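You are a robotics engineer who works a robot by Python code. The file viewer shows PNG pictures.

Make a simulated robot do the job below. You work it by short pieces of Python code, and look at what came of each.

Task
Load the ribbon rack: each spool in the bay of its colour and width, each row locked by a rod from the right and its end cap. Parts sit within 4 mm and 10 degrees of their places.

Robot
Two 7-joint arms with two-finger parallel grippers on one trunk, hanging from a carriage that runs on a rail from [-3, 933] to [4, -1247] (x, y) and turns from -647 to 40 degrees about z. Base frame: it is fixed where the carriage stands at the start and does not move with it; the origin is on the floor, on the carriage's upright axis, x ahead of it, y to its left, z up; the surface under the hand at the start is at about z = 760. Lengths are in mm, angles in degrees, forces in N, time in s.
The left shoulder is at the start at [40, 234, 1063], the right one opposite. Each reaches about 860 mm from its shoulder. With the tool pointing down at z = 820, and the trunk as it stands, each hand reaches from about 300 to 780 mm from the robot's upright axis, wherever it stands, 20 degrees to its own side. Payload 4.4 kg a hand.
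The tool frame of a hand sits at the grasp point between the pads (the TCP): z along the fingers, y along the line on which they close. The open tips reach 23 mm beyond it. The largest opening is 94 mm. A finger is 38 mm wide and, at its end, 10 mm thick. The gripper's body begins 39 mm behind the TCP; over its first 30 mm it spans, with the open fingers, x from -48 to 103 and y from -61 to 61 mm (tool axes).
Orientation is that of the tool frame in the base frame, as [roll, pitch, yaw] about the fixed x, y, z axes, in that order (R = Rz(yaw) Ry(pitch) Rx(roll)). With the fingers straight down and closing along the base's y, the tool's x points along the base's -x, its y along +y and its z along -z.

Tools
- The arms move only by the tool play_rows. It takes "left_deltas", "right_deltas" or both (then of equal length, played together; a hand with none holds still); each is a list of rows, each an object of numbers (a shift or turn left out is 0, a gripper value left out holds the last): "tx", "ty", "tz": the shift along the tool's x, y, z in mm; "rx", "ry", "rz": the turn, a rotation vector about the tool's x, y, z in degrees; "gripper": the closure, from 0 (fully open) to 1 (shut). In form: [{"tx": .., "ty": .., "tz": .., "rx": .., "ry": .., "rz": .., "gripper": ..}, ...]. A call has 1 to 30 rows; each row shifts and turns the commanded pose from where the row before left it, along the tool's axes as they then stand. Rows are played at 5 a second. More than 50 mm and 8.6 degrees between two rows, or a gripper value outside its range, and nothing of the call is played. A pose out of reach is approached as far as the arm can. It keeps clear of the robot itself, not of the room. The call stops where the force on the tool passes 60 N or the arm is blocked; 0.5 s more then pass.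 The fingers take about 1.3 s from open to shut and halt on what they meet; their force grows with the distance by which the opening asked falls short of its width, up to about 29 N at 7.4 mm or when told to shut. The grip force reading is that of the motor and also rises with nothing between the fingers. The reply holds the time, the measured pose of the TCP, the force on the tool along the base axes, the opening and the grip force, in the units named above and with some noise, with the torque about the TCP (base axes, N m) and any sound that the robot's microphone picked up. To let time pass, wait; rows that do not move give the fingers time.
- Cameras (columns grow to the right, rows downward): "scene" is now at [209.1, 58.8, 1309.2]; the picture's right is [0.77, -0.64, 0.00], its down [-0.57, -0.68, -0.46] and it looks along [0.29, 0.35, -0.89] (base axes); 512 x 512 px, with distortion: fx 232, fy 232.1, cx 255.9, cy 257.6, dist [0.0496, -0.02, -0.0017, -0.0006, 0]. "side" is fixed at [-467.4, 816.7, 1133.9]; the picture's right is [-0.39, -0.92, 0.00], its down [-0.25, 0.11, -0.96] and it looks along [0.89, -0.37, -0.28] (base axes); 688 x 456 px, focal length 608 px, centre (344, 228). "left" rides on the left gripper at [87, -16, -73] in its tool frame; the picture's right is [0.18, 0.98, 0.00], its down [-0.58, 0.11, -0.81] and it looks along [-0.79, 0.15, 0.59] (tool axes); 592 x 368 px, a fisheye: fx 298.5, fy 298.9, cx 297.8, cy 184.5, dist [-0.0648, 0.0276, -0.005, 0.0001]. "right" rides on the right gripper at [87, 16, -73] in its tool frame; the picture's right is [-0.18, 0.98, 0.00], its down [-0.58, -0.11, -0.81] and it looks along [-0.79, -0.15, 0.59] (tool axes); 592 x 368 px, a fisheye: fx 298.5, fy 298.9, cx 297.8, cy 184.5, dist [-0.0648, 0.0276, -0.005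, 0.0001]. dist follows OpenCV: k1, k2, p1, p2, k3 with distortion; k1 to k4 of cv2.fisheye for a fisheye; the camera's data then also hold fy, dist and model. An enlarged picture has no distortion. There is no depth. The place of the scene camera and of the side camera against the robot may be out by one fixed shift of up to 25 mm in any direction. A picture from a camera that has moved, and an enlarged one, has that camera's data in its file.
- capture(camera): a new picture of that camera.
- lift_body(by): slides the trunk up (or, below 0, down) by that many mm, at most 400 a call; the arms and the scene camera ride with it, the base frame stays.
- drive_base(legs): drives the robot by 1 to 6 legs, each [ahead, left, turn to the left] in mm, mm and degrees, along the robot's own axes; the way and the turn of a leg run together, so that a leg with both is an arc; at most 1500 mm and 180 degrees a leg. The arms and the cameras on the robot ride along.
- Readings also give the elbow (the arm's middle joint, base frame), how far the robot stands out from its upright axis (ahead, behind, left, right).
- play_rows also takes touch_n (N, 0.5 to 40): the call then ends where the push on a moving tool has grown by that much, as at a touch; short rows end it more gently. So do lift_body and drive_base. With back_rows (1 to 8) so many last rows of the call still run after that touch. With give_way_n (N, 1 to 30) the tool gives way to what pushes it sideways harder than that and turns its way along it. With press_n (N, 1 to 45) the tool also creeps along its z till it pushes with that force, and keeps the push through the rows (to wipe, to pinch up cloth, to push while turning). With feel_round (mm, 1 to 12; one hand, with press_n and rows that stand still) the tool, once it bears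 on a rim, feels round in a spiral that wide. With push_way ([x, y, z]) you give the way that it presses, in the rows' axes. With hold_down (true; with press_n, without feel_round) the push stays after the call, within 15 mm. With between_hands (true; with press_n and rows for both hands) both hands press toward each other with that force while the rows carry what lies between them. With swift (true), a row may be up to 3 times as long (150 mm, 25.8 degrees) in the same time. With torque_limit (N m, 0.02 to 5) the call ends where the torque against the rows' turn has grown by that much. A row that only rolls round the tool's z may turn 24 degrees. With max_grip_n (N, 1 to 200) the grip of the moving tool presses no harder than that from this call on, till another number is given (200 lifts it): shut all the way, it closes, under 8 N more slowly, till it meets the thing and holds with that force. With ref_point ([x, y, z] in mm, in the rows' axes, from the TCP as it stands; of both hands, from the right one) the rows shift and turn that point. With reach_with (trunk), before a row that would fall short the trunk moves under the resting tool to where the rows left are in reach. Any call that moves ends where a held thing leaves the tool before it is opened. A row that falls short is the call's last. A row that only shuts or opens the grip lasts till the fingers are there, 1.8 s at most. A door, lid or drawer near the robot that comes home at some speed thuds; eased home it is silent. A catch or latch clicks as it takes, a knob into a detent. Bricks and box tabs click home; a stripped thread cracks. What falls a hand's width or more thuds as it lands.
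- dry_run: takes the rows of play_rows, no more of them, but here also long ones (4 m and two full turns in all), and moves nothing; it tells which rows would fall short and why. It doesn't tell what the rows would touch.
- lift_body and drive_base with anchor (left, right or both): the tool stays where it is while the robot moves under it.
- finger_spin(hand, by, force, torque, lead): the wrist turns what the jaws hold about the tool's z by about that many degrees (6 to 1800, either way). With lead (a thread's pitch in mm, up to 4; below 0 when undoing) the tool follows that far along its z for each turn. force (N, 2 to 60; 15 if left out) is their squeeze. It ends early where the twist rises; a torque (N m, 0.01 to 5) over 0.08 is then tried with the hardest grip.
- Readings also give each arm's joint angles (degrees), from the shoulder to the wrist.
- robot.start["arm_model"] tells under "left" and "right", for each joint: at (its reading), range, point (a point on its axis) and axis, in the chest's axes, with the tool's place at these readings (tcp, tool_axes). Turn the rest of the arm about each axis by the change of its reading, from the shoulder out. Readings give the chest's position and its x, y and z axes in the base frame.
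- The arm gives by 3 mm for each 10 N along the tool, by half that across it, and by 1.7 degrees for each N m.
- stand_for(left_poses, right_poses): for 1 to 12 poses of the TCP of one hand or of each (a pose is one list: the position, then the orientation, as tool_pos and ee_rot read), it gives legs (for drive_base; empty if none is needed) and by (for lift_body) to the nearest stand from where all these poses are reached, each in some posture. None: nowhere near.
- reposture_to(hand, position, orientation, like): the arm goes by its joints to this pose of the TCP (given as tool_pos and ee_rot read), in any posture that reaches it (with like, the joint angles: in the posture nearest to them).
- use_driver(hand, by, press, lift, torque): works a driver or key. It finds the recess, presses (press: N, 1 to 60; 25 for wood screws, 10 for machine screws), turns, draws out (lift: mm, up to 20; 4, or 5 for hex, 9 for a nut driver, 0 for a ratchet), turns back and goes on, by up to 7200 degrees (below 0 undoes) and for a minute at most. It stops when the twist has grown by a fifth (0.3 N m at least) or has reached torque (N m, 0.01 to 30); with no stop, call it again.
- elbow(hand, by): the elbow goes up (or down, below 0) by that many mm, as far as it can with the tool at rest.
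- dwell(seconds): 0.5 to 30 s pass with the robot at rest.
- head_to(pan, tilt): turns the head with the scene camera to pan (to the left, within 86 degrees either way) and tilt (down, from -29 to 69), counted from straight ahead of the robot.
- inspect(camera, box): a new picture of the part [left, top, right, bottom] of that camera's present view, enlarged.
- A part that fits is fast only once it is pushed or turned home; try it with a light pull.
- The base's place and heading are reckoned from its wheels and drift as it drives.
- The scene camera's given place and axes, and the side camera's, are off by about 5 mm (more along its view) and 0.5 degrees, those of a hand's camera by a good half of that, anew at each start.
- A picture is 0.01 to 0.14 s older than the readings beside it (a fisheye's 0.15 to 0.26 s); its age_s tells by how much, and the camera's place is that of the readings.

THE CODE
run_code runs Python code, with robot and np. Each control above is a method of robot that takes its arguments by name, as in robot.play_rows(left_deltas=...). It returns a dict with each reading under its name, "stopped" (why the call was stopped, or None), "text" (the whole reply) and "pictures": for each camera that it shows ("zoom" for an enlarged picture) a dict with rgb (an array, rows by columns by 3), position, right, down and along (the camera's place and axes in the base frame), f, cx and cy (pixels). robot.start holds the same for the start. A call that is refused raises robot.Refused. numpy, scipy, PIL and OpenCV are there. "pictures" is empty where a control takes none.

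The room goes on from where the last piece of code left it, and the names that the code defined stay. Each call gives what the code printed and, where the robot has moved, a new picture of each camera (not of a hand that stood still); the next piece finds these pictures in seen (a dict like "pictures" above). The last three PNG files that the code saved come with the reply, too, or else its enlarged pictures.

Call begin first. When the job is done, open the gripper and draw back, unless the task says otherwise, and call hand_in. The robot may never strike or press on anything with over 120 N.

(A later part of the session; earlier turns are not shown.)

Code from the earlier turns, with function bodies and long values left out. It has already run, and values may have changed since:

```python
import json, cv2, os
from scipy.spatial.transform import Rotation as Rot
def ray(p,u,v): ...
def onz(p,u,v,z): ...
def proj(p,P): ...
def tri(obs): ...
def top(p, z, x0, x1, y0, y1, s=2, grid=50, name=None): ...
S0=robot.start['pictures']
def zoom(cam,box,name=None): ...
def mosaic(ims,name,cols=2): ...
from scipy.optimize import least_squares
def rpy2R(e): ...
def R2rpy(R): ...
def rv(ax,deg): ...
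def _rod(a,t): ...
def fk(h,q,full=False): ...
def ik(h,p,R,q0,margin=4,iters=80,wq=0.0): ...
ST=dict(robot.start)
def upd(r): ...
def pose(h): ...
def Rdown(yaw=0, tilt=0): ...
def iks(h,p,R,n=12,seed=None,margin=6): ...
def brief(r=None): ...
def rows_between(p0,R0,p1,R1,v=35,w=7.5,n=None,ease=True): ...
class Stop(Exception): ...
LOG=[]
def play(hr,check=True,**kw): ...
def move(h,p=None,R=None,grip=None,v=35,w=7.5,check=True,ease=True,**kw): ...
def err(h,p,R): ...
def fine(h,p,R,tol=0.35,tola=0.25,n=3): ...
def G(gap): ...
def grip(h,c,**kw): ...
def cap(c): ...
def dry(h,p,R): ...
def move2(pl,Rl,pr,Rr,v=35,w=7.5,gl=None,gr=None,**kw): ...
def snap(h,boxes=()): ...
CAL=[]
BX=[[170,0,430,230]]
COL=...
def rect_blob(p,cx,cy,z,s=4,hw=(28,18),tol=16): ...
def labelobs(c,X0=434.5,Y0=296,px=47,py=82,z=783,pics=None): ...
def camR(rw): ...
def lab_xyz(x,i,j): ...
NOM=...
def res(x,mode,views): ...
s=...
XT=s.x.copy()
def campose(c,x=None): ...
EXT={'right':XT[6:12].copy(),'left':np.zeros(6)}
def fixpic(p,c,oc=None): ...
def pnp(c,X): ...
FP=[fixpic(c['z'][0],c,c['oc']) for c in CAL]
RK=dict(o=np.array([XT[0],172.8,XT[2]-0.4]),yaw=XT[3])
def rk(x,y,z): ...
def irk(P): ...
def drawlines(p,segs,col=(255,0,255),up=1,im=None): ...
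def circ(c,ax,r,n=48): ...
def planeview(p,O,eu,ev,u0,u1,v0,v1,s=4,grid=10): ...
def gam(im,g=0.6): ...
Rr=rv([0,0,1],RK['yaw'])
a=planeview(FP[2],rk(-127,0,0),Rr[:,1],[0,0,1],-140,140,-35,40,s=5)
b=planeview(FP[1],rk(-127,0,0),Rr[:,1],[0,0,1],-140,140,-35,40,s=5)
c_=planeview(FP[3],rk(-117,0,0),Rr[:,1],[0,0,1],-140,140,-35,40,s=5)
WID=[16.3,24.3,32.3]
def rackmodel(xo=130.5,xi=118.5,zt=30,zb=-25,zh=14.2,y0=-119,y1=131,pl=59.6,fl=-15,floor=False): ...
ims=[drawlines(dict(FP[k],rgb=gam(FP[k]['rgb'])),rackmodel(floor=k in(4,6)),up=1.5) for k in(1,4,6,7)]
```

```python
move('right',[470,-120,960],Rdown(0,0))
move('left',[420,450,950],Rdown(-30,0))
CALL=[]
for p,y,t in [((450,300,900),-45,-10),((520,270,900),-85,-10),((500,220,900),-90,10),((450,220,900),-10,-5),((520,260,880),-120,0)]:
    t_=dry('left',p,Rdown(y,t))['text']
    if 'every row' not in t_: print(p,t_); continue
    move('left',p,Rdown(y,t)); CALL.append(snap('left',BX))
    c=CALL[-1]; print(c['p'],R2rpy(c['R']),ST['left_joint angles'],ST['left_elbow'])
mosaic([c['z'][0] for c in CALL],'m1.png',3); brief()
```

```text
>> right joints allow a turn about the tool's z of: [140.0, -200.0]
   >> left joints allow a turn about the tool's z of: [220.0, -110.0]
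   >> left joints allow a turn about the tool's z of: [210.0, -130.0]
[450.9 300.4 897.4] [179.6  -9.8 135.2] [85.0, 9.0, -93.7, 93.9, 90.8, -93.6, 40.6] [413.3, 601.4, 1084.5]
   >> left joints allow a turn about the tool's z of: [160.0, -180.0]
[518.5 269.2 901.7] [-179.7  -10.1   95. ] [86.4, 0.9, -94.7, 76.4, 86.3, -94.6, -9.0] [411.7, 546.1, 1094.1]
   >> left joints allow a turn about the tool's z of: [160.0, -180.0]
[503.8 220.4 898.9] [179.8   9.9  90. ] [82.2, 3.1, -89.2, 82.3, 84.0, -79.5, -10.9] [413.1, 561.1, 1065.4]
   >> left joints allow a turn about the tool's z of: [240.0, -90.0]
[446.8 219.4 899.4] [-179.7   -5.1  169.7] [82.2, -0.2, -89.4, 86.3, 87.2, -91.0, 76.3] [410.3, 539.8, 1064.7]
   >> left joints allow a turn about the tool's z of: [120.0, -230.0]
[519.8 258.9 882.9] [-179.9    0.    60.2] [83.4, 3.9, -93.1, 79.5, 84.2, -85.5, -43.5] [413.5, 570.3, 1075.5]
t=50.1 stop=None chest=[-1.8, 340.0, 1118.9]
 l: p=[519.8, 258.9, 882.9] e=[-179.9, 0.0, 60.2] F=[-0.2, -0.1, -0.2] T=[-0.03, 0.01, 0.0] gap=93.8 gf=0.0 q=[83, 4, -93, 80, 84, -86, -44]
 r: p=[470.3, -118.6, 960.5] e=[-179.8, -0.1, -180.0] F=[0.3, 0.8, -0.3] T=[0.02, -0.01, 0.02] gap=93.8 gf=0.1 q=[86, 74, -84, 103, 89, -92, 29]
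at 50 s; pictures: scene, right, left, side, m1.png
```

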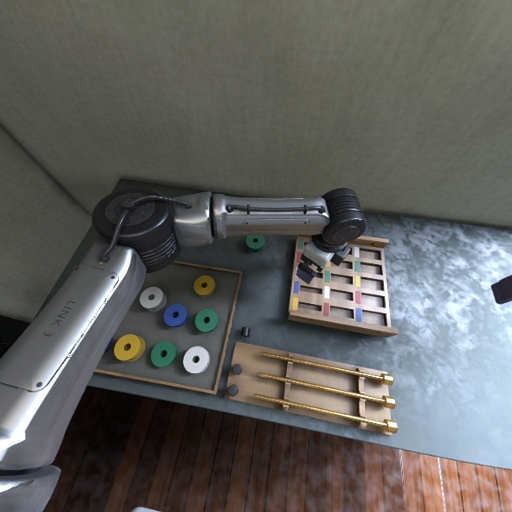

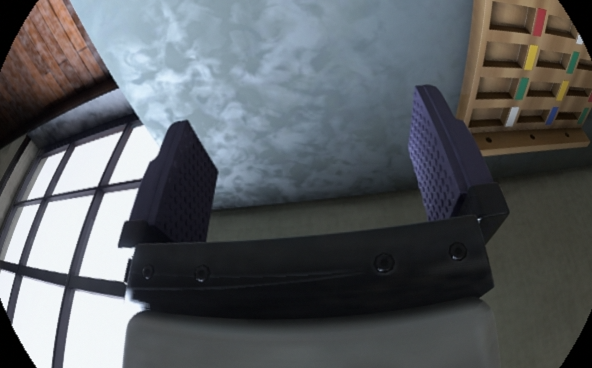

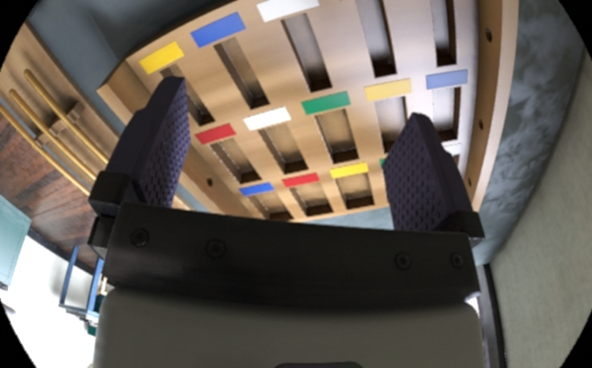

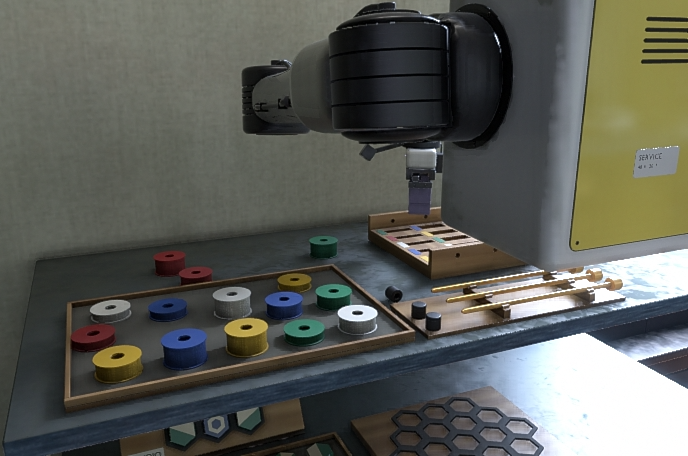

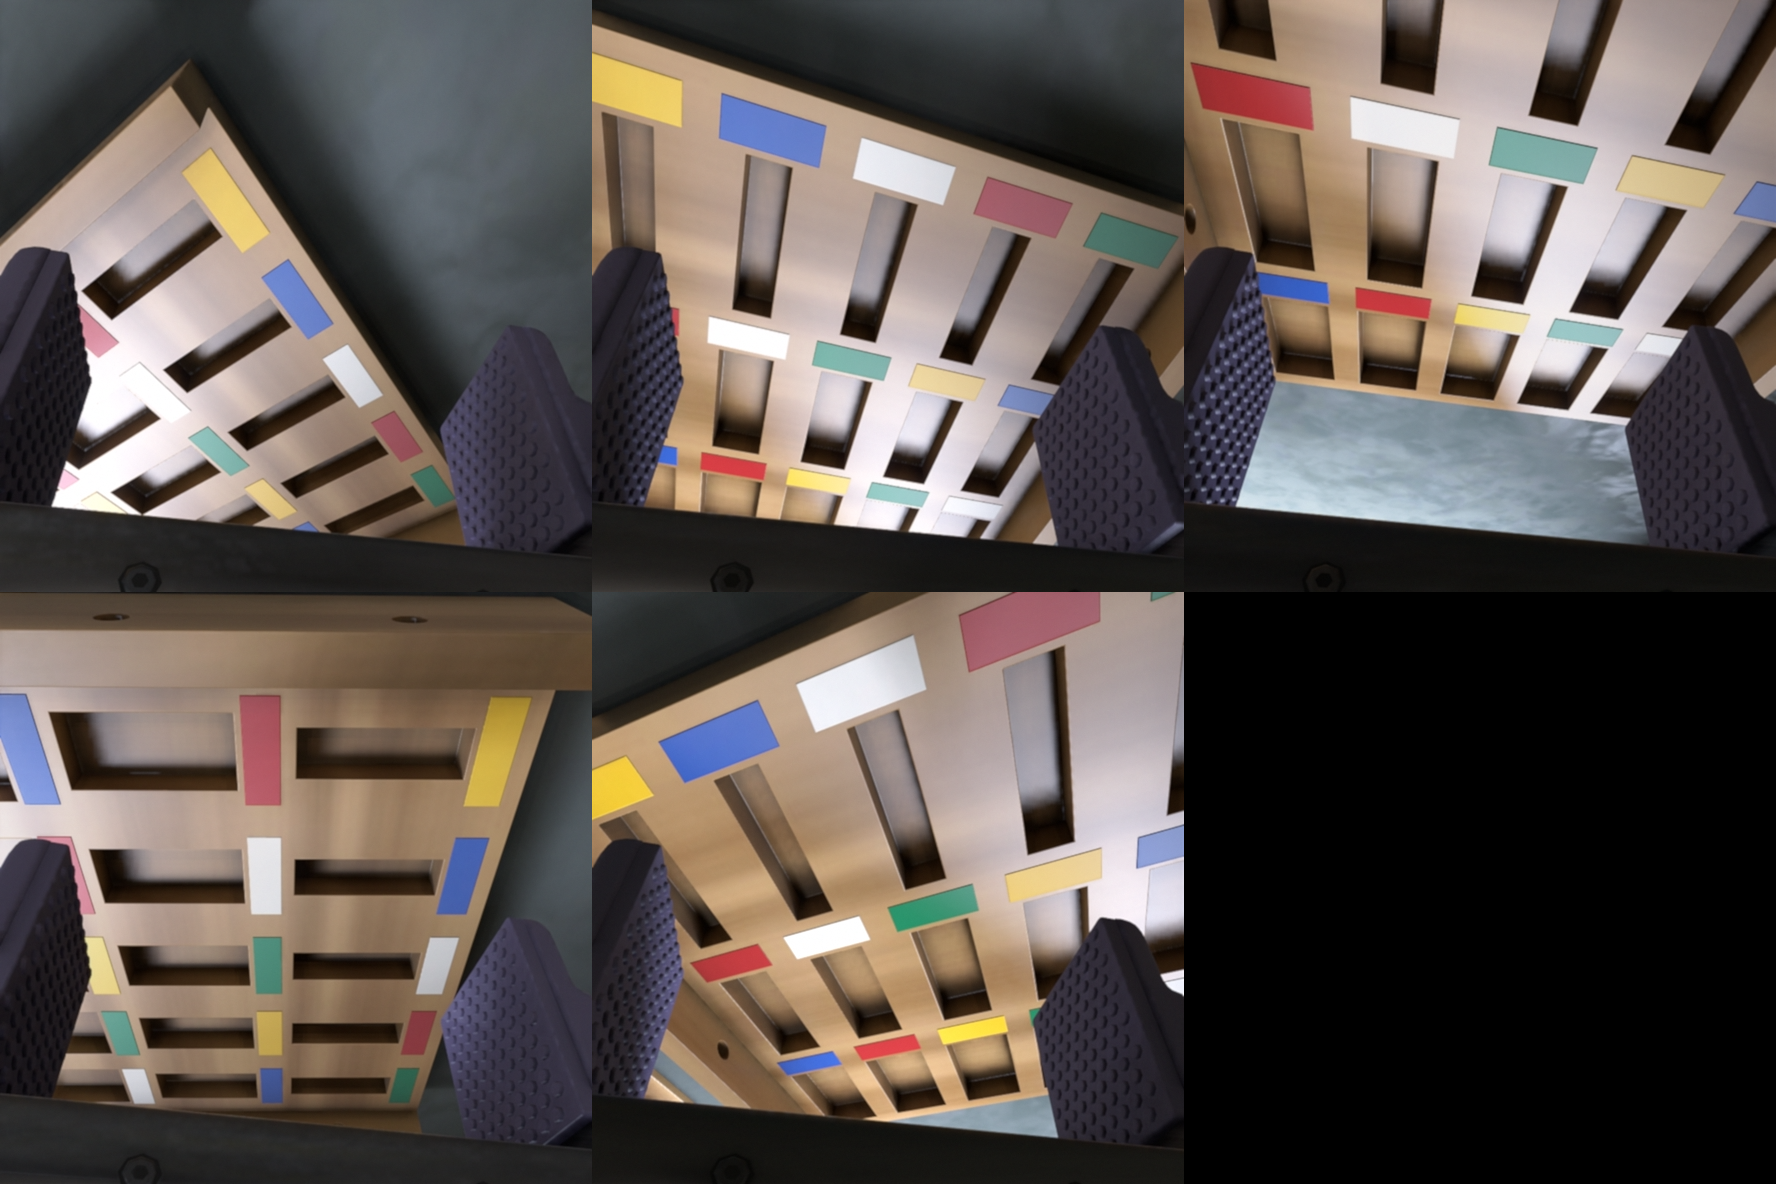

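```python
from scipy.ndimage import map_coordinates
def prep(p,sig=0.8):
    if '_lab' not in p:
        lab=cv2.cvtColor(gam(p['rgb'],0.75),cv2.COLOR_RGB2LAB).astype(np.float32)
        p['_lab']=cv2.GaussianBlur(lab,(0,0),sig)
    return p['_lab']
def find_edges(p,uv,nrm,r,thr=2.0,prior=0.0):
    lab=prep(p);H,W=lab.shape[:2]
    ts=np.arange(-r,r+0.01,0.5)
    tg=np.stack([-nrm[:,1],nrm[:,0]],1)
    prof=0
    for k in(-1.5,0,1.5):
        pts=uv[:,None,:]+ts[None,:,None]*nrm[:,None,:]+k*tg[:,None,:]
        prof=prof+np.stack([map_coordinates(lab[...,c],[pts[...,1],pts[...,0]],order=1,mode='nearest') for c in range(3)],-1)/3
    g=np.linalg.norm(prof[:,2:]-prof[:,:-2],axis=-1); tt=ts[1:-1]
    k=(g*np.exp(-prior*(tt/r)**2)).argmax(1); k0=k.copy(); k=np.clip(k,1,len(tt)-2); i=np.arange(len(k))
    a,b,c=g[i,k-1],g[i,k],g[i,k+1]
    off=tt[k]+0.5*np.clip(0.5*(a-c)/(a-2*b+c-1e-9),-1,1)
    ok=(b>thr)&(k0>0)&(k0<len(tt)-1)&(uv[:,0]>r)&(uv[:,0]<W-r)&(uv[:,1]>r)&(uv[:,1]<H-r)
    return off,ok,b
def edgefit(p,model,x0,radii=(10,6,4,3),prior=None,vis=None,thr=2.0,fs=0.6):
    # model(x)-> (P,T) in base frame; returns x
    x=np.array(x0,float)
    for r in radii:
        P,T=model(x)
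        uv=proj(p,P);t=proj(p,P+0.05*T)-uv;t/=np.linalg.norm(t,axis=1)[:,None]+1e-12;n=np.stack([-t[:,1],t[:,0]],1)
        off,ok,b=find_edges(p,np.nan_to_num(np.clip(uv,-1e3,3e3)),np.nan_to_num(n),r,thr,prior=0.7)
        ok&=((P-p['position'])@p['along'])>10
        if vis is not None: ok&=vis(P,uv,x)
        tgt=uv+off[:,None]*n
        def f(y):
            e=((proj(p,model(y)[0][ok])-tgt[ok])*n[ok]).sum(1)
            return e if prior is None else np.r_[e,(y-x0)*prior]
        s=least_squares(f,x,loss='cauchy',f_scale=max(fs,r/6));x=s.x
    e=s.fun[:ok.sum()]
    return x,dict(n=int(ok.sum()),inl=int((np.abs(e)<1).sum()),med=round(float(np.median(np.abs(e))),2))
def seg_pts(a,b,step=4,m=2):
    a=np.array(a,float);b=np.array(b,float);L=np.linalg.norm(b-a);n=max(2,int((L-2*m)/step)+1)
    s=np.linspace(m,L-m,n)[:,None];d=(b-a)/L;return a+s*d,np.tile(d,(n,1))
def rack_pts(pl=59.6,ly=38.6,pockets=None,px=46,py=80,dw=0):
    Ps=[];Ts=[]
    for i in range(3):
        for j in range(5):
            x=px*(j-2);y=py*(1-i)
            rects=[(x,y+ly,17,6.5,0.4)]
            if pockets is None or (i,j) in pockets: rects.append((x,y,WID[i]/2+dw,pl/2,0))
            for cx,cy,w,l,z in rects:
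                cs=[(cx-w,cy-l,z),(cx+w,cy-l,z),(cx+w,cy+l,z),(cx-w,cy+l,z)]
                for k in range(4):
                    P,T=seg_pts(cs[k],cs[(k+1)%4]);Ps.append(P);Ts.append(T)
    return np.vstack(Ps),np.vstack(Ts)
def ray_box(o,P,lo,hi):
    d=P-o
    with np.errstate(divide='ignore',invalid='ignore'):
        t1=(np.array(lo)-o)/d;t2=(np.array(hi)-o)/d
    tn=np.minimum(t1,t2).max(1);tf=np.maximum(t1,t2).min(1)
    return (tn<tf)&(tf>0)&(tn<0.995)
def gripper_occl(c,P,gap=94,o=None,m=2):
    o=c['R'].T@((campose(c)[0] if o is None else o)-c['p']);Q=(P-c['p'])@c['R'];g=gap/2
    return ray_box(o,Q,[-19-m,g-m,-45],[19+m,g+14+m,23+m])|ray_box(o,Q,[-19-m,-g-14-m,-45],[19+m,-g+m,23+m])|ray_box(o,Q,[-40,-63,-120],[36,63,-37])
def fit_rack(c,k=0,gap=94,pockets=None,occl=None,radii=(14,8,5,3,2.5),prior=(0.3,0.3,0.3,1,1,1),**kw):
    p=fixpic(c['z'][k],c); Pm,Tm=rack_pts(pockets=pockets,**kw); R0=rv([0,0,1],RK['yaw'])
    def model(x):
        R=Rot.from_rotvec(np.radians(x[3:6])).as_matrix()@R0
        return RK['o']+x[:3]+Pm@R.T,Tm@R.T
    o=irk(p['position'])
    v0=~(ray_box(o,Pm,[-131.5,-121,-25],[-116.5,133,31])|ray_box(o,Pm,[116.5,-121,-25],[131.5,133,31]))
    def vis(P,uv,x):
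        v=v0&~gripper_occl(c,P,gap)
        return v if occl is None else v&~occl(P,p)
    x,info=edgefit(p,model,np.zeros(6),radii=radii,prior=np.array(prior),vis=vis)
    D=Rot.from_rotvec(np.radians(x[3:6])).as_matrix()
    o_,Rc=campose(c)
    c['oc']=(RK['o']+D.T@(o_-RK['o']-x[:3]),D.T@Rc)
    return x,info
EXT['left']=np.array([0,0,-1,0,0,0.])
for c in CAL+CALL:
    print(c['h'],c['p'],*fit_rack(c))
```

```text
right [450.4 179.2 930.1] [-0.34  0.19  0.25 -0.3   0.06 -0.07] {'n': 559, 'inl': 554, 'med': 0.29}
right [379.3 180.6 900.5] [-0.2   0.08  0.64 -0.2  -0.33 -0.07] {'n': 154, 'inl': 149, 'med': 0.29}
right [330.6 168.9 870.2] [-0.78 -0.52  0.24  0.05  0.02 -0.04] {'n': 32, 'inl': 30, 'med': 0.17}
right [449.6 200.5 869.2] [-1.47  0.19  0.41 -0.27 -0.   -0.04] {'n': 461, 'inl': 451, 'med': 0.36}
right [518.9 179.6 900.9] [-0.61 -0.19  0.4  -0.19 -0.07  0.01] {'n': 521, 'inl': 509, 'med': 0.32}
right [492.1 110.3 899.7] [ 0.28 -0.03  0.4  -0.07 -0.33 -0.09] {'n': 420, 'inl': 419, 'med': 0.31}
right [529.2  80.  889.3] [-0.32 -0.46 -0.76 -0.2  -0.35 -0.12] {'n': 349, 'inl': 349, 'med': 0.28}
right [480.1 250.4 901.3] [ 0.1   0.47  0.57 -0.1   0.13 -0.01] {'n': 472, 'inl': 451, 'med': 0.29}
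right [518.9 269.1 899.5] [-0.67 -0.26 -0.27  0.05  0.17 -0.06] {'n': 657, 'inl': 617, 'med': 0.34}
left [450.9 300.4 897.4] [-2.73  0.97 -3.67  0.17 -0.12  0.26] {'n': 287, 'inl': 263, 'med': 0.4}
left [518.5 269.2 901.7] [-2.13  2.11 -2.27 -0.03 -0.12  0.22] {'n': 476, 'inl': 450, 'med': 0.37}
left [503.8 220.4 898.9] [ 0.13  2.7  -3.5   0.01 -0.21  0.33] {'n': 607, 'inl': 527, 'med': 0.52}
left [446.8 219.4 899.4] [-3.01 -0.62 -3.03  0.22 -0.06  0.17] {'n': 515, 'inl': 485, 'med': 0.39}
left [519.8 258.9 882.9] [-0.19  0.4  -1.26 -0.19  0.06  0.14] {'n': 545, 'inl': 504, 'med': 0.43}
at 50 s; pictures: none, as the robot has not moved
```

```python
outs=[]
Pm0,Tm0=rack_pts()
dP=[(rack_pts(pl=59.7)[0]-Pm0)/0.1,(rack_pts(ly=38.7)[0]-Pm0)/0.1,(rack_pts(py=80.1)[0]-Pm0)/0.1,(rack_pts(dw=-0.01)[0]-Pm0)/-0.01]
for c in [CAL[k] for k in(0,3,4,5,7,8)]+CALL:
    p=fixpic(c['z'][0],c,c['oc']);R0=rv([0,0,1],RK['yaw'])
    def model(x):
        R=Rot.from_rotvec(np.radians(x[3:6])).as_matrix()@R0
        Pm=Pm0+sum(d*a for d,a in zip(dP,x[6:]))
        return RK['o']+x[:3]+Pm@R.T,Tm0@R.T
    o=irk(p['position']);v0=~(ray_box(o,Pm0,[-131.5,-121,-25],[-116.5,133,31])|ray_box(o,Pm0,[116.5,-121,-25],[131.5,133,31]))
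    x,info=edgefit(p,model,np.zeros(10),radii=(4,3,2.5),prior=np.full(10,0.2),vis=lambda P,uv,x:v0&~gripper_occl(c,P))
    print(c['h'],x,info);outs.append(x[6:])
print(np.median(outs,0))
```

```text
right [-0.13  0.05  0.29 -0.03  0.14  0.   -0.47 -0.08 -0.1  -0.09] {'n': 560, 'inl': 557, 'med': 0.17}
right [-0.21  0.12  0.27 -0.01  0.12  0.01 -0.44 -0.11 -0.15 -0.13] {'n': 454, 'inl': 438, 'med': 0.17}
right [ 0.01  0.06  0.05 -0.07  0.02  0.   -0.24 -0.07  0.02 -0.08] {'n': 521, 'inl': 520, 'med': 0.2}
right [-0.07 -0.01  0.13 -0.1   0.11  0.02 -0.44 -0.02  0.06 -0.09] {'n': 421, 'inl': 421, 'med': 0.12}
right [-0.02  0.14  0.19 -0.03  0.06  0.01 -0.15 -0.12 -0.01 -0.08] {'n': 469, 'inl': 451, 'med': 0.23}
right [ 0.02  0.32  0.22 -0.08 -0.03  0.01 -0.19 -0.22 -0.12 -0.08] {'n': 652, 'inl': 603, 'med': 0.29}
left [-0.11  0.34  0.49 -0.14  0.09 -0.   -0.56 -0.2  -0.05 -0.19] {'n': 272, 'inl': 260, 'med': 0.28}
left [ 0.04 -0.2  -0.18  0.16 -0.03  0.01 -0.15 -0.13  0.36 -0.1 ] {'n': 451, 'inl': 434, 'med': 0.24}
left [ 0.04  0.33  0.2  -0.14  0.02 -0.02 -0.31 -0.44 -0.3  -0.19] {'n': 598, 'inl': 520, 'med': 0.32}
left [-0.12  0.07  0.35 -0.13  0.06 -0.01 -0.59 -0.04 -0.04 -0.21] {'n': 500, 'inl': 488, 'med': 0.2}
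left [ 0.05  0.11  0.11  0.05 -0.07  0.   -0.24 -0.18  0.13 -0.17] {'n': 540, 'inl': 500, 'med': 0.31}
[-0.31 -0.12 -0.04 -0.1 ]
at 50 s; pictures: none, as the robot has not moved
```

```python
WID=[16.1,24.1,32.1]
rack_pts.__defaults__=(59.3,38.5,None,46,80,0)
VIEWS=[CAL[k] for k in(0,1,3,4,5,6,7,8)]+CALL
for c in VIEWS: fit_rack(c,prior=(0.1,0.1,0.1,.3,.3,.3))
def he(x,views,show=False):
    out=[]
    Dz=rv([0,0,1],x[3]); 
    for c in views:
        e=x[4:10] if c['h']=='right' else x[10:16]
        o,Rc=c['oc']; o=RK['o']+x[:3]+Dz@(o-RK['o']);Rc=Dz@Rc
        Rt=Rc@Rot.from_rotvec(np.radians(e[3:])).as_matrix().T@NOM[c['h']][1].T
        pt=o-Rt@NOM[c['h']][1]@e[:3]-Rt@NOM[c['h']][0]
        dr=np.degrees(Rot.from_matrix(Rt@c['R'].T).as_rotvec())
        if show: print(c['h'][0],c['p'],pt-c['p'],dr)
        out+=list((pt-c['p'])/0.6)+list(dr/0.17)
    return np.r_[out,x[4:7]/3,x[7:10]/0.5,x[10:13]/3,x[13:16]/0.5]
s=least_squares(he,np.zeros(16),args=(VIEWS,)); print(s.x); he(s.x,VIEWS,True)
print(np.sqrt(np.diag(np.linalg.inv(s.jac.T@s.jac))))
```

```text
[-0.45 -0.35 -2.    0.36 -2.19 -2.05 -0.29 -0.08 -0.24  0.14  0.04  2.25  0.57  0.08  0.02 -0.18]
r [450.4 179.2 930.1] [-0.27 -0.57 -0.19] [ 0.04 -0.09  0.02]
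r [379.3 180.6 900.5] [-0.26 -0.66  0.23] [-0.05  0.04  0.04]
r [449.6 200.5 869.2] [ 0.34 -0.11 -0.2 ] [ 0.09 -0.02 -0.08]
r [518.9 179.6 900.9] [ 0.65  0.53 -0.2 ] [-0.05  0.05  0.01]
r [492.1 110.3 899.7] [-0.71  0.24 -0.31] [-0.09  0.02  0.03]
r [529.2  80.  889.3] [-0.14  0.26  0.71] [0.01 0.09 0.05]
r [480.1 250.4 901.3] [-0.52 -0.43 -0.49] [-0.04 -0.02 -0.05]
r [518.9 269.1 899.5] [0.46 0.52 0.29] [-0.05  0.03 -0.03]
l [450.9 300.4 897.4] [0.2  0.09 0.99] [-0.07 -0.01 -0.06]
l [518.5 269.2 901.7] [ 0.84 -0.27 -0.07] [ 0.03 -0.05  0.  ]
l [503.8 220.4 898.9] [-0.7  -0.86  0.34] [-0.04  0.05 -0.07]
l [446.8 219.4 899.4] [-0.02  0.14  0.2 ] [-0.01 -0.05  0.05]
l [519.8 258.9 882.9] [ 0.13  1.11 -1.31] [ 0.1  -0.11  0.08]
[0.26 0.26 1.14 0.17 0.53 0.84 0.84 0.06 0.13 0.14 0.58 0.92 0.78 0.08 0.15 0.13]
at 50 s; pictures: none, as the robot has not moved
```

```python
RK['o']=RK['o']+s.x[:3];RK['yaw']+=s.x[3];EXT['right']=s.x[4:10].copy();EXT['left']=s.x[10:16].copy();Rr=rv([0,0,1],RK['yaw'])
print(RK)
SV=[]
move('left',[450,400,930],Rdown(-40,0))
for p,y,t in [((570,430,900),0,0),((520,680,910),0,0),((360,560,920),0,0),((370,780,920),20,0),((260,560,900),20,0),((280,760,900),30,0)]:
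    t_=dry('left',p,Rdown(y,t))['text']
    if 'every row' not in t_: print(p,t_); continue
    move('left',p,Rdown(y,t)); SV.append(snap('left',BX))
    c=SV[-1]; print(c['p'],R2rpy(c['R']),ST['left_joint angles'],ST['left_elbow'])
mosaic([c['z'][0] for c in SV],'m1.png',3); brief()
```

```text
{'o': array([524.54, 172.45, 786.97]), 'yaw': np.float64(0.026095130612857453)}
   >> left joints allow a turn about the tool's z of: [210.0, -130.0]
   >> left joints allow a turn about the tool's z of: [230.0, -110.0]
[569.7 430.2 899.3] [ 179.8   -0.4 -179.9] [82.5, 25.1, -87.2, 86.9, 83.5, -89.5, 62.0] [390.3, 702.5, 1071.4]
   >> left joints allow a turn about the tool's z of: [210.0, -130.0]
[522.5 680.6 910.2] [-179.9    0.1  179.9] [83.7, 58.7, -87.8, 100.9, 86.1, -87.3, 42.4] [259.8, 875.3, 1085.2]
   >> left joints allow a turn about the tool's z of: [250.0, -90.0]
[358.5 561.4 920.6] [-179.9    0.1  179.9] [82.3, 58.1, -87.6, 136.6, 84.0, -90.0, 78.5] [263.2, 875.5, 1085.3]
   >> left joints allow a turn about the tool's z of: [220.0, -110.0]
[367.7 780.4 920. ] [-180.     0.  -159.9] [78.3, 87.4, -83.6, 123.4, 86.8, -85.9, 56.3] [86.8, 948.9, 1107.1]
(260, 560, 900) left hand would fall short: row 2, 3 (row 2: joint 4 at its end (1 is at the shoulder); short by 20.0 mm and 0.0 degrees; the last pose is in reach with the trunk moved by 150.0 mm; with reach_with the robot looks for a place from which the rows are in reach)
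   >> left joints allow a turn about the tool's z of: [240.0, -100.0]
[281.2 757.5 900.1] [-180.     0.2 -150.1] [74.7, 97.8, -86.2, 139.1, 82.6, -80.9, 72.0] [21.5, 949.4, 1117.1]
t=65.6 stop=None chest=[-1.9, 340.3, 1110.6]
 l: p=[281.2, 757.5, 900.1] e=[-180.0, 0.2, -150.1] F=[0.1, -0.2, 0.5] T=[0.0, -0.01, 0.05] gap=93.8 gf=0.0 q=[75, 98, -86, 139, 83, -81, 72]
 r: p=[470.4, -118.6, 960.6] e=[-179.8, -0.1, -180.0] F=[0.2, -1.3, 0.0] T=[0.02, 0.04, 0.01] gap=93.8 gf=0.1 q=[86, 74, -83, 103, 90, -94, 29]
at 66 s; pictures: scene, left, side, m1.png
```

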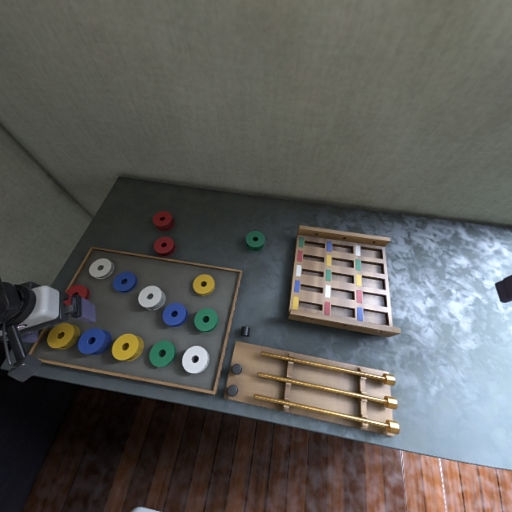

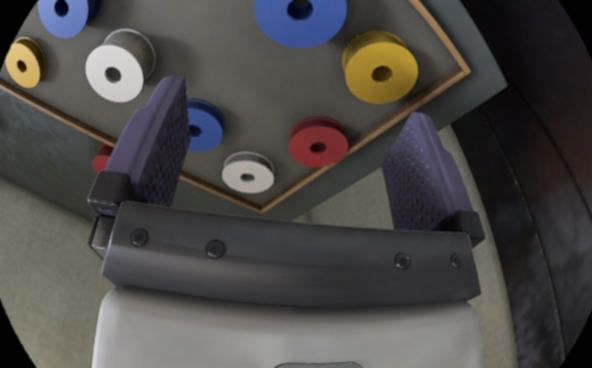

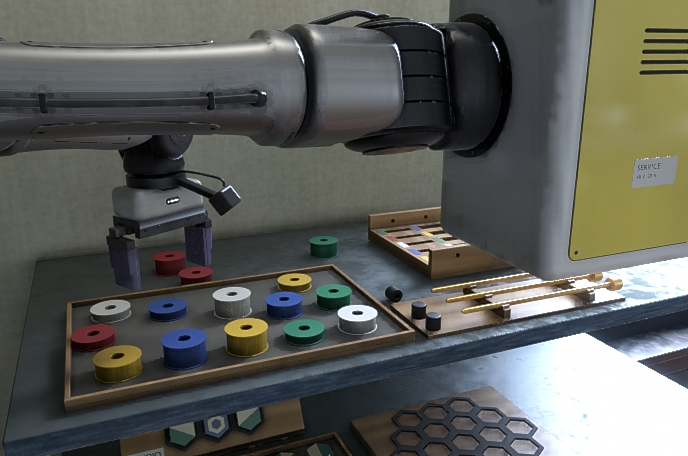

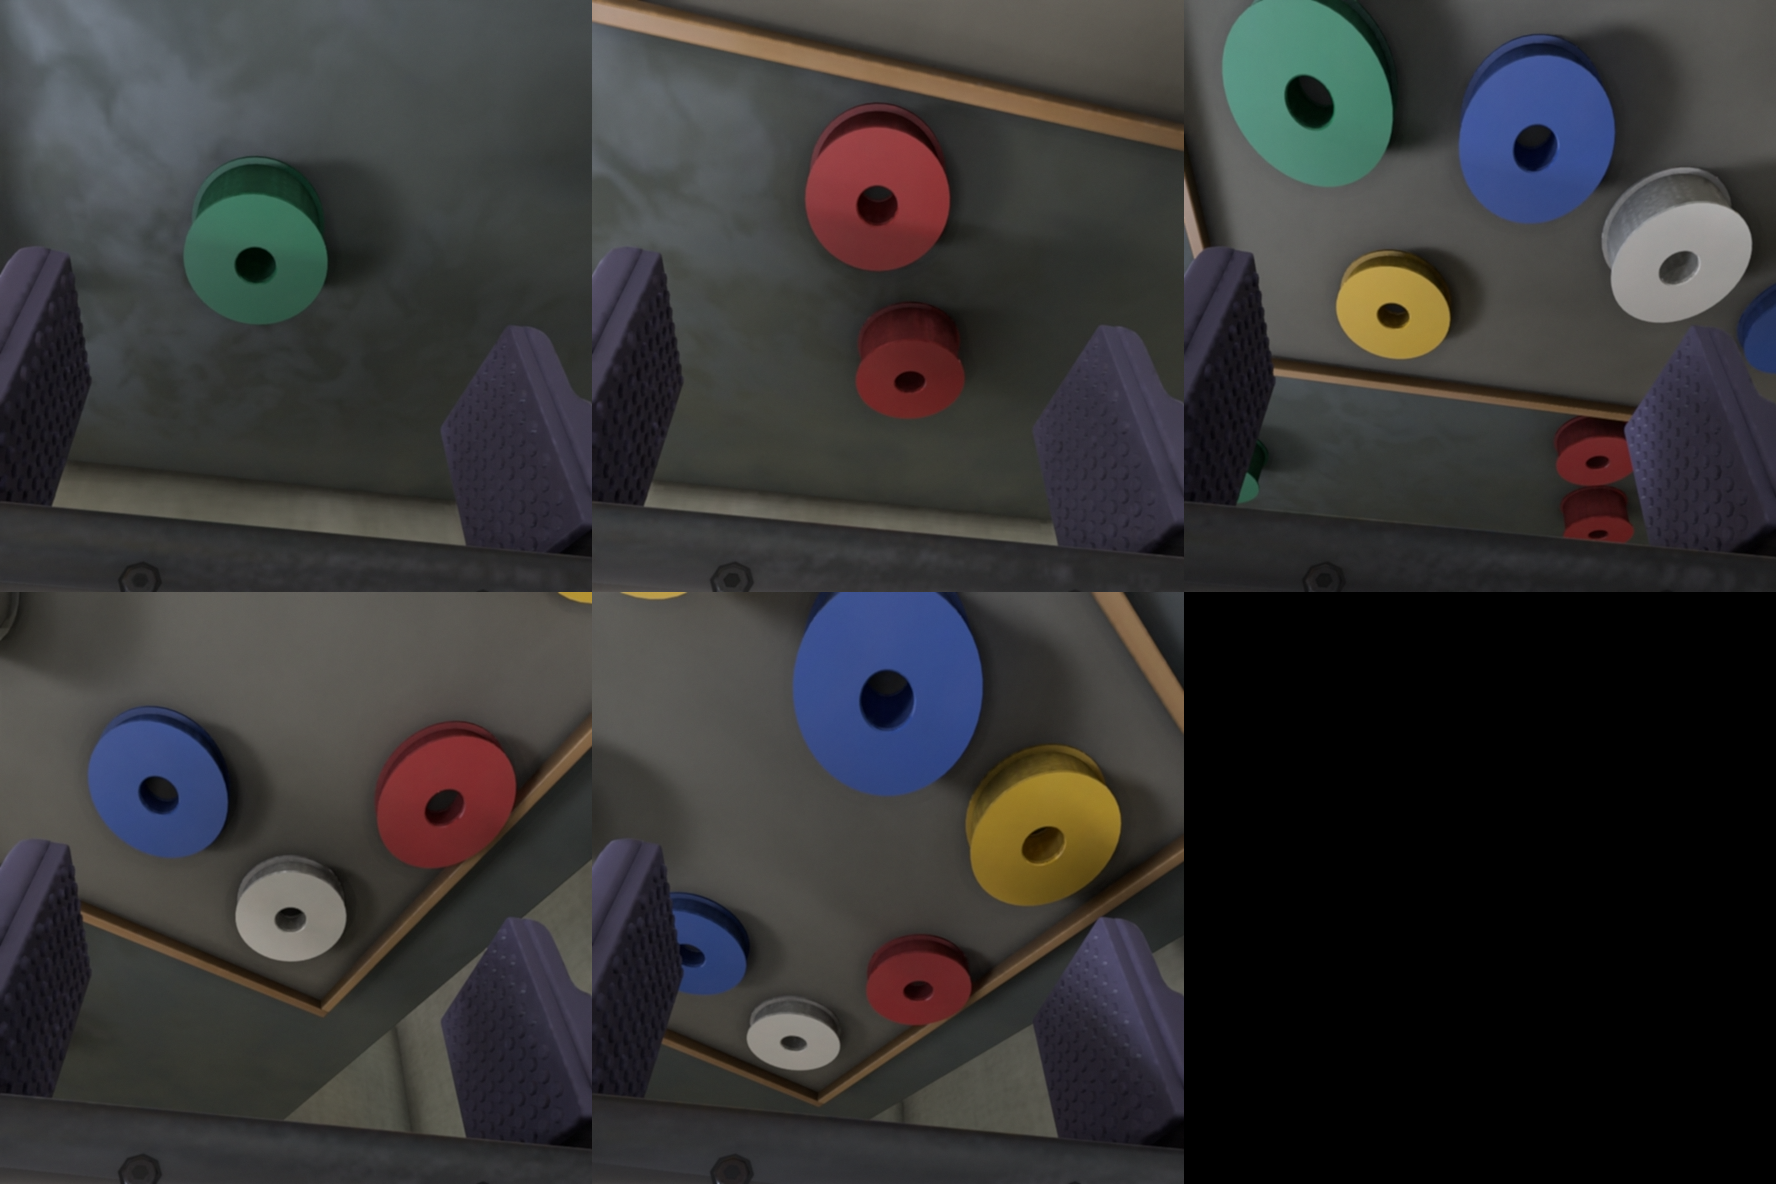

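```python
SP=[fixpic(c['z'][0],c) for c in SV]
T5={'white0':[(3,290,327),(4,201,451)],'red0':[(3,444,215),(4,326,398)],'red1':[(1,285,205),(2,413,462)],'red2':[(1,317,381),(2,414,534)]}
TH=np.linspace(0,2*np.pi,90,endpoint=False)
def circ_pts(c,ax,r,th=TH):
    ax=np.array(ax,float);ax/=np.linalg.norm(ax);a=np.cross(ax,[0.3,0.5,0.81]);a/=np.linalg.norm(a);b=np.cross(ax,a)
    return np.array(c)+r*(np.outer(np.cos(th),a)+np.outer(np.sin(th),b)), np.outer(-np.sin(th),a)+np.outer(np.cos(th),b)
def face_pts(c,ax,R,r):
    a=circ_pts(c,ax,R);b=circ_pts(c,ax,r,TH[::3]);return np.vstack([a[0],b[0]]),np.vstack([a[1],b[1]])
for k,o in T5.items():
    X,e=tri([(SP[i],u,v) for i,u,v in o]);print(k,X,e)
    p=SP[o[0][0]]
    x,info=edgefit(p,lambda x:face_pts([x[0],x[1],X[2]],[0,0,1],x[2],x[3]),[X[0],X[1],28,8],radii=(6,4,3));print('   ',x,info)
SCA=dict(raw=cap('scene'));SCA['z']=[zoom('scene',[270,205,410,345]),zoom('scene',[35,240,185,390]),zoom('scene',[130,195,310,375]),zoom('scene',[215,290,405,480])]
mosaic(SCA['z'],'m1.png',2)
```

```text
white0 [441.53 824.16 782.17] [0.4, 0.4]
    [441.77 824.82  28.33   7.76] {'n': 120, 'inl': 117, 'med': 0.18}
red0 [358.49 849.83 781.46] [0.3, 0.3]
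    [358.66 850.54  28.26   7.89] {'n': 120, 'inl': 116, 'med': 0.25}
red1 [540.54 681.62 783.22] [0.2, 0.2]
    [540.89 681.91  28.17   7.92] {'n': 120, 'inl': 116, 'med': 0.13}
red2 [623.25 713.57 791.83] [0.0, 0.0]
    [623.79 713.91  28.18   7.64] {'n': 120, 'inl': 116, 'med': 0.25}
at 66 s; pictures: m1.png
```

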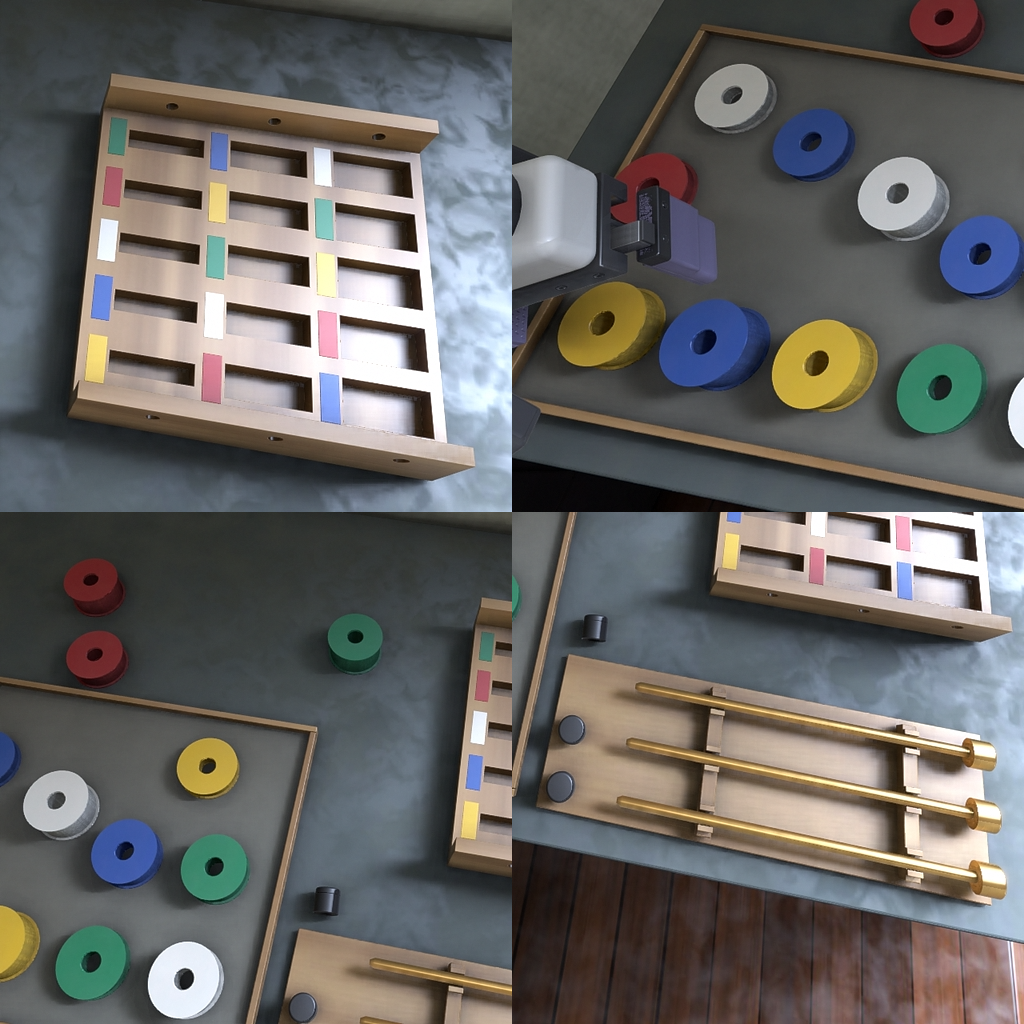

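```python
Z=SCA['z']
known=[(1,731-512,95,[441.7,824.6,781.7]),(2,94,654-512,[540.8,681.8,783.2]),(2,90,580-512,[623.6,713.8,791.6]),
 (0,96,358,rk(-92,118.5,.4)),(0,118,136,rk(92,118.5,.4)),(0,329,398,rk(-92,-41.5,.4)),(0,323,168,rk(92,-41.5,.4)),(0,215.5,257.5,rk(0,38.5,.4))]
def shiftpic(p,x):
    D=Rot.from_rotvec(np.radians(x[3:6])).as_matrix();q=dict(p);q['position']=p['position']+x[:3]
    for k in('right','down','along'): q[k]=D@p[k]
    return q
s=least_squares(lambda x:np.r_[np.concatenate([proj(shiftpic(Z[k],x),P)-[u,v] for k,u,v,P in known]),x[3:]*1.0],np.zeros(6));print(s.x,s.fun)
SCX=s.x.copy();ZC=[shiftpic(p,SCX) for p in Z]
px={'white0':(1,219,95),'blue0':(1,299,141),'white2':(1,385,193),'blue1':(2,124,339),'yellow1':(1,89,322),'blue2':(1,191,341),'yellow2':(1,305,362),'green0':(2,91,450),
'white1':(2,184,467),'green1':(2,214,354),'yellow0':(2,207,253),'green2':(2,355,124),'red1':(2,94,142),'red2':(2,90,68)}
SPO={}
for k,(i,u,v) in px.items():
    base=761.3 if k in('green2','red1','red2') else 767.4
    w=14+8*int(k[-1]); X=onz(ZC[i],u,v,base+w)
    x,info=edgefit(ZC[i],lambda x:face_pts(x,[0,0,1],28.1,7.9),X,radii=(4,3,2),prior=np.array([0,0,0.1]))
    SPO[k]=dict(top=np.array([X[0],X[1],base+w]),w=w,base=base); print(k,X,x-X,info)
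SPO['red0']=dict(top=np.array([358.6,850.3,781.4]),w=14,base=767.4)
```

```text
[ 8.02 10.59  8.71 -0.37  0.23  0.03] [-0.32  0.17  0.74 -0.24  0.75 -0.62 -0.28  0.74 -0.57  0.37  0.79  0.4  -0.82 -1.01 -0.03 -0.16 -0.37  0.23  0.03]
white0 [442.01 824.71 781.4 ] [-0.3  -1.71  2.01] {'n': 120, 'inl': 118, 'med': 0.12}
blue0 [415.96 744.86 781.4 ] [-0.76 -0.57  1.49] {'n': 120, 'inl': 119, 'med': 0.12}
white2 [383.69 654.89 797.4 ] [-0.19 -0.82  1.86] {'n': 120, 'inl': 120, 'med': 0.13}
blue1 [352.65 583.59 789.4 ] [ 0.4  -0.07  0.96] {'n': 120, 'inl': 119, 'med': 0.09}
yellow1 [262.46 824.55 789.4 ] [-0.39 -3.67  3.5 ] {'n': 120, 'inl': 120, 'med': 0.22}
blue2 [262.69 744.02 797.4 ] [-0.3  -2.57  3.15] {'n': 120, 'inl': 120, 'med': 0.24}
yellow2 [263.36 662.92 797.4 ] [-0.66 -0.69  2.36] {'n': 120, 'inl': 120, 'med': 0.21}
green0 [262.72 582.99 781.4 ] [ 0.44  0.82 -0.63] {'n': 120, 'inl': 120, 'med': 0.14}
white1 [263.21 502.79 789.4 ] [0.2  0.63 0.47] {'n': 120, 'inl': 118, 'med': 0.1}
green1 [353.67 503.41 789.4 ] [-0.07  0.59 -0.59] {'n': 120, 'inl': 120, 'med': 0.08}
yellow0 [444.78 537.11 781.4 ] [-0.42  0.04  0.47] {'n': 120, 'inl': 118, 'med': 0.07}
green2 [603.17 424.45 791.3 ] [ 0.7   0.35 -1.69] {'n': 120, 'inl': 120, 'med': 0.05}
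red1 [540.41 682.4  783.3 ] [ 0.1  -0.13  0.15] {'n': 120, 'inl': 120, 'med': 0.1}
red2 [622.95 714.49 791.3 ] [1.   0.06 0.17] {'n': 120, 'inl': 120, 'med': 0.14}
at 66 s; pictures: none, as the robot has not moved
```

```python
print(onz(ZC[1],193,31,779),onz(ZC[2],313,218,779),onz(ZC[1],10,404,779),onz(ZC[3],2,290,779))
ORDER=[COL[i][j]+str(i) for j in(4,3,2,1,0) for i in range(3)]
BAY={COL[i][j]+str(i):(i,j) for j in range(5) for i in range(3)}
def clearance(k,yaw,remaining,gap=70):
    c=SPO[k]['top'][:2];R=rv([0,0,1],yaw)[:2,:2]
    pts=np.array([[x,s*y] for x in np.linspace(-19,19,9) for y in(gap/2,gap/2+14) for s in(-1,1)])@R.T+c
    d=min([np.linalg.norm(pts-SPO[o]['top'][:2],axis=1).min()-28 for o in remaining if o!=k]+[99])
    if SPO[k]['base']>765: d=min(d,(pts[:,0]-213).min(),(497-pts[:,0]).min(),(pts[:,1]-447).min(),(878-pts[:,1]).min())
    else: d=min(d,(pts[:,0]-507).min())
    return d
for n,k in enumerate(ORDER):
    print(k,SPO[k]['top'],[int(clearance(k,y,ORDER[n:])) for y in range(-90,91,15)])
RHL=rv([1,0,0],-90)@Rdown(0,0); RHR=Rdown(90,0); HP=np.array([450,360,905.])
print(RHL,RHR)
c=np.array([0,340,1195])
print(iks('left',HP+[0,15,0]-c,RHL,n=3,seed=ST['left_joint angles']))
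print(iks('right',HP+[0,0,15]-c,RHR,n=3,seed=ST['right_joint angles']))
```

```text
[494.31 876.03 779.  ] [498.26 447.12 779.  ] [204.85 855.85 779.  ] [200.41 440.88 779.  ]
green0 [262.72 582.99 781.4 ] [0, -2, -2, 1, 0, 0, 2, 0, 1, 1, -2, -2, 0]
blue1 [352.65 583.59 789.4 ] [23, 13, 2, -2, 0, 0, -2, 0, 1, 9, 22, 24, 23]
white2 [383.69 654.89 797.4 ] [43, 31, 21, 15, 17, 18, 15, 18, 27, 39, 40, 41, 43]
red0 [358.6 850.3 781.4] [7, -3, -13, -20, -24, -24, -21, -24, -24, -20, -13, -3, 7]
yellow1 [262.46 824.55 789.4 ] [0, -2, -2, 1, 1, 0, 3, 0, 1, 1, -2, -2, 0]
green2 [603.17 424.45 791.3 ] [47, 43, 44, 48, 55, 65, 77, 65, 55, 48, 44, 43, 47]
white0 [442.01 824.71 781.4 ] [5, 2, 3, 4, 1, 1, 3, 1, 1, 5, 3, 2, 5]
green1 [353.67 503.41 789.4 ] [13, 10, 11, 8, 4, 4, 7, 4, 4, 8, 11, 10, 13]
yellow2 [263.36 662.92 797.4 ] [1, -1, -1, 2, 2, 1, 4, 1, 2, 2, -1, -1, 1]
blue0 [415.96 744.86 781.4 ] [32, 28, 29, 32, 40, 50, 62, 50, 40, 32, 29, 28, 32]
white1 [263.21 502.79 789.4 ] [1, -2, -1, 2, 3, 3, 6, 3, 3, 2, -1, -2, 1]
red2 [622.95 714.49 791.3 ] [8, 11, 10, 8, 13, 24, 35, 45, 43, 34, 22, 12, 8]
yellow0 [444.78 537.11 781.4 ] [3, 0, 0, 4, 11, 21, 33, 21, 11, 4, 0, 0, 3]
red1 [540.41 682.4  783.3 ] [-15, -18, -18, -14, -7, 2, 14, 2, -7, -14, -18, -18, -15]
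blue2 [262.69 744.02 797.4 ] [0, -2, -2, 1, 8, 18, 30, 18, 8, 1, -2, -2, 0]
[[-1.  0.  0.]
 [ 0.  0. -1.]
 [ 0. -1. -0.]] [[-0. -1.  0.]
 [-1.  0.  0.]
 [ 0.  0. -1.]]
[array([ 34.15,  36.77, -60.44,  99.02, 140.63, -38.53,  -4.41]), array([  82.97,   32.2 , -131.64,   99.01,   52.77,   44.9 ,  104.65]), array([  10.35,  -16.83,   11.  ,   99.01, -105.31,  103.04, -164.02]), array([   9.43,  -10.02,    3.97,   99.01,  -99.31,   95.42, -162.34])]
[array([ 77.82,  15.08, -93.85, 100.87,  77.08, -85.43,  -3.3 ])]
at 66 s; pictures: none, as the robot has not moved
```

```python
print(tri([(SP[3],323,421),(SP[4],227,510)]))
QUIET=True
def play(hr,check=True,**kw):
    n=max(len(r) for r in hr.values())
    hr={h:r+[dict(tx=0.)]*(n-len(r)) for h,r in hr.items()}
    for i in range(0,n,30):
        r=upd(robot.play_rows(**{h+'_deltas':rr[i:i+30] for h,rr in hr.items()},**kw))
        LOG.append(r['text'])
        ex=[l for l in r['text'].split('\n') if l.strip() and not l.startswith(('time_s','left_','right_','trunk travel','robot x','stands out','chest ','head pan')) and 'joints allow a turn' not in l]
        if ex: print('   >>',' | '.join(ex))
        if r['stopped']:
            if check: brief(); raise Stop(r['stopped'])
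            return r
    return r
def rawpic(c): return fixpic(c['raw'],c)
def box_at(h,P,half):
    p,R=pose(h); c=dict(h=h,p=p,R=R); o,Rc=campose(c)
    q=dict(S0[h],position=o,right=Rc[:,0],down=Rc[:,1],along=Rc[:,2]); u,v=proj(q,P)
    u=np.clip(u,half,591-half);v=np.clip(v,half,367-half)
    return [u-half,v-half,u+half,v+half]
def locate(k,yaw):
    s=SPO[k];R=Rdown(yaw,0)
    hov=s['top']+[0,0,75]+R[:,0]*25
    hov[2]=max(hov[2],868)
    move('left',hov,R,grip=G(66))
    c=snap('left',[box_at('left',s['top'],75)]);p=fixpic(c['z'][0],c)
    vis=lambda P,uv,x:~gripper_occl(c,P,66)
    best=None
    for d in[(0,0),(2,0),(-2,0),(0,2),(0,-2)]:
        x,info=edgefit(p,lambda x:face_pts(x,[0,0,1],28.1,7.9),s['top']+[*d,0],radii=(24,16,8,4,3),prior=np.array([0,0,0.2]),vis=vis,thr=1.5)
        if best is None or info['inl']>best[1]['inl']: best=(x,info)
        if info['inl']>0.85*info['n'] and info['n']>70: break
    x,info=best
    im=drawlines(p,[circ(x,[0,0,1],28.1),circ(x,[0,0,1],7.9),circ(x-[0,0,s['w']],[0,0,1],28.1)])
    print(k,'seen',x,'d',x-s['top'],info)
    s['seen']=x;s['info']=info
    return im
upd(robot.lift_body(by=80))
im=locate('white2',0);mosaic([im],'m1.png',1);brief()
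```

```text
(array([503.26, 885.94, 771.88]), [0.5, 0.5])
white2 seen [383.84 654.68 798.47] d [ 0.16 -0.21  1.07] {'n': 116, 'inl': 88, 'med': 0.19}
t=69.6 stop=None chest=[-0.6, 340.5, 1194.0]
 l: p=[359.0, 656.2, 872.3] e=[-180.0, -0.2, -179.9] F=[0.4, 0.3, -0.5] T=[-0.01, 0.02, -0.01] gap=65.7 gf=0.1 q=[70, 70, -98, 128, 68, -74, 62]
 r: p=[470.8, -118.5, 1041.0] e=[-179.8, -0.1, -180.0] F=[-0.2, -0.1, -0.1] T=[-0.03, -0.01, 0.04] gap=93.8 gf=0.1 q=[86, 74, -83, 103, 89, -93, 29]
at 70 s; pictures: scene, right, left, side, m1.png
```

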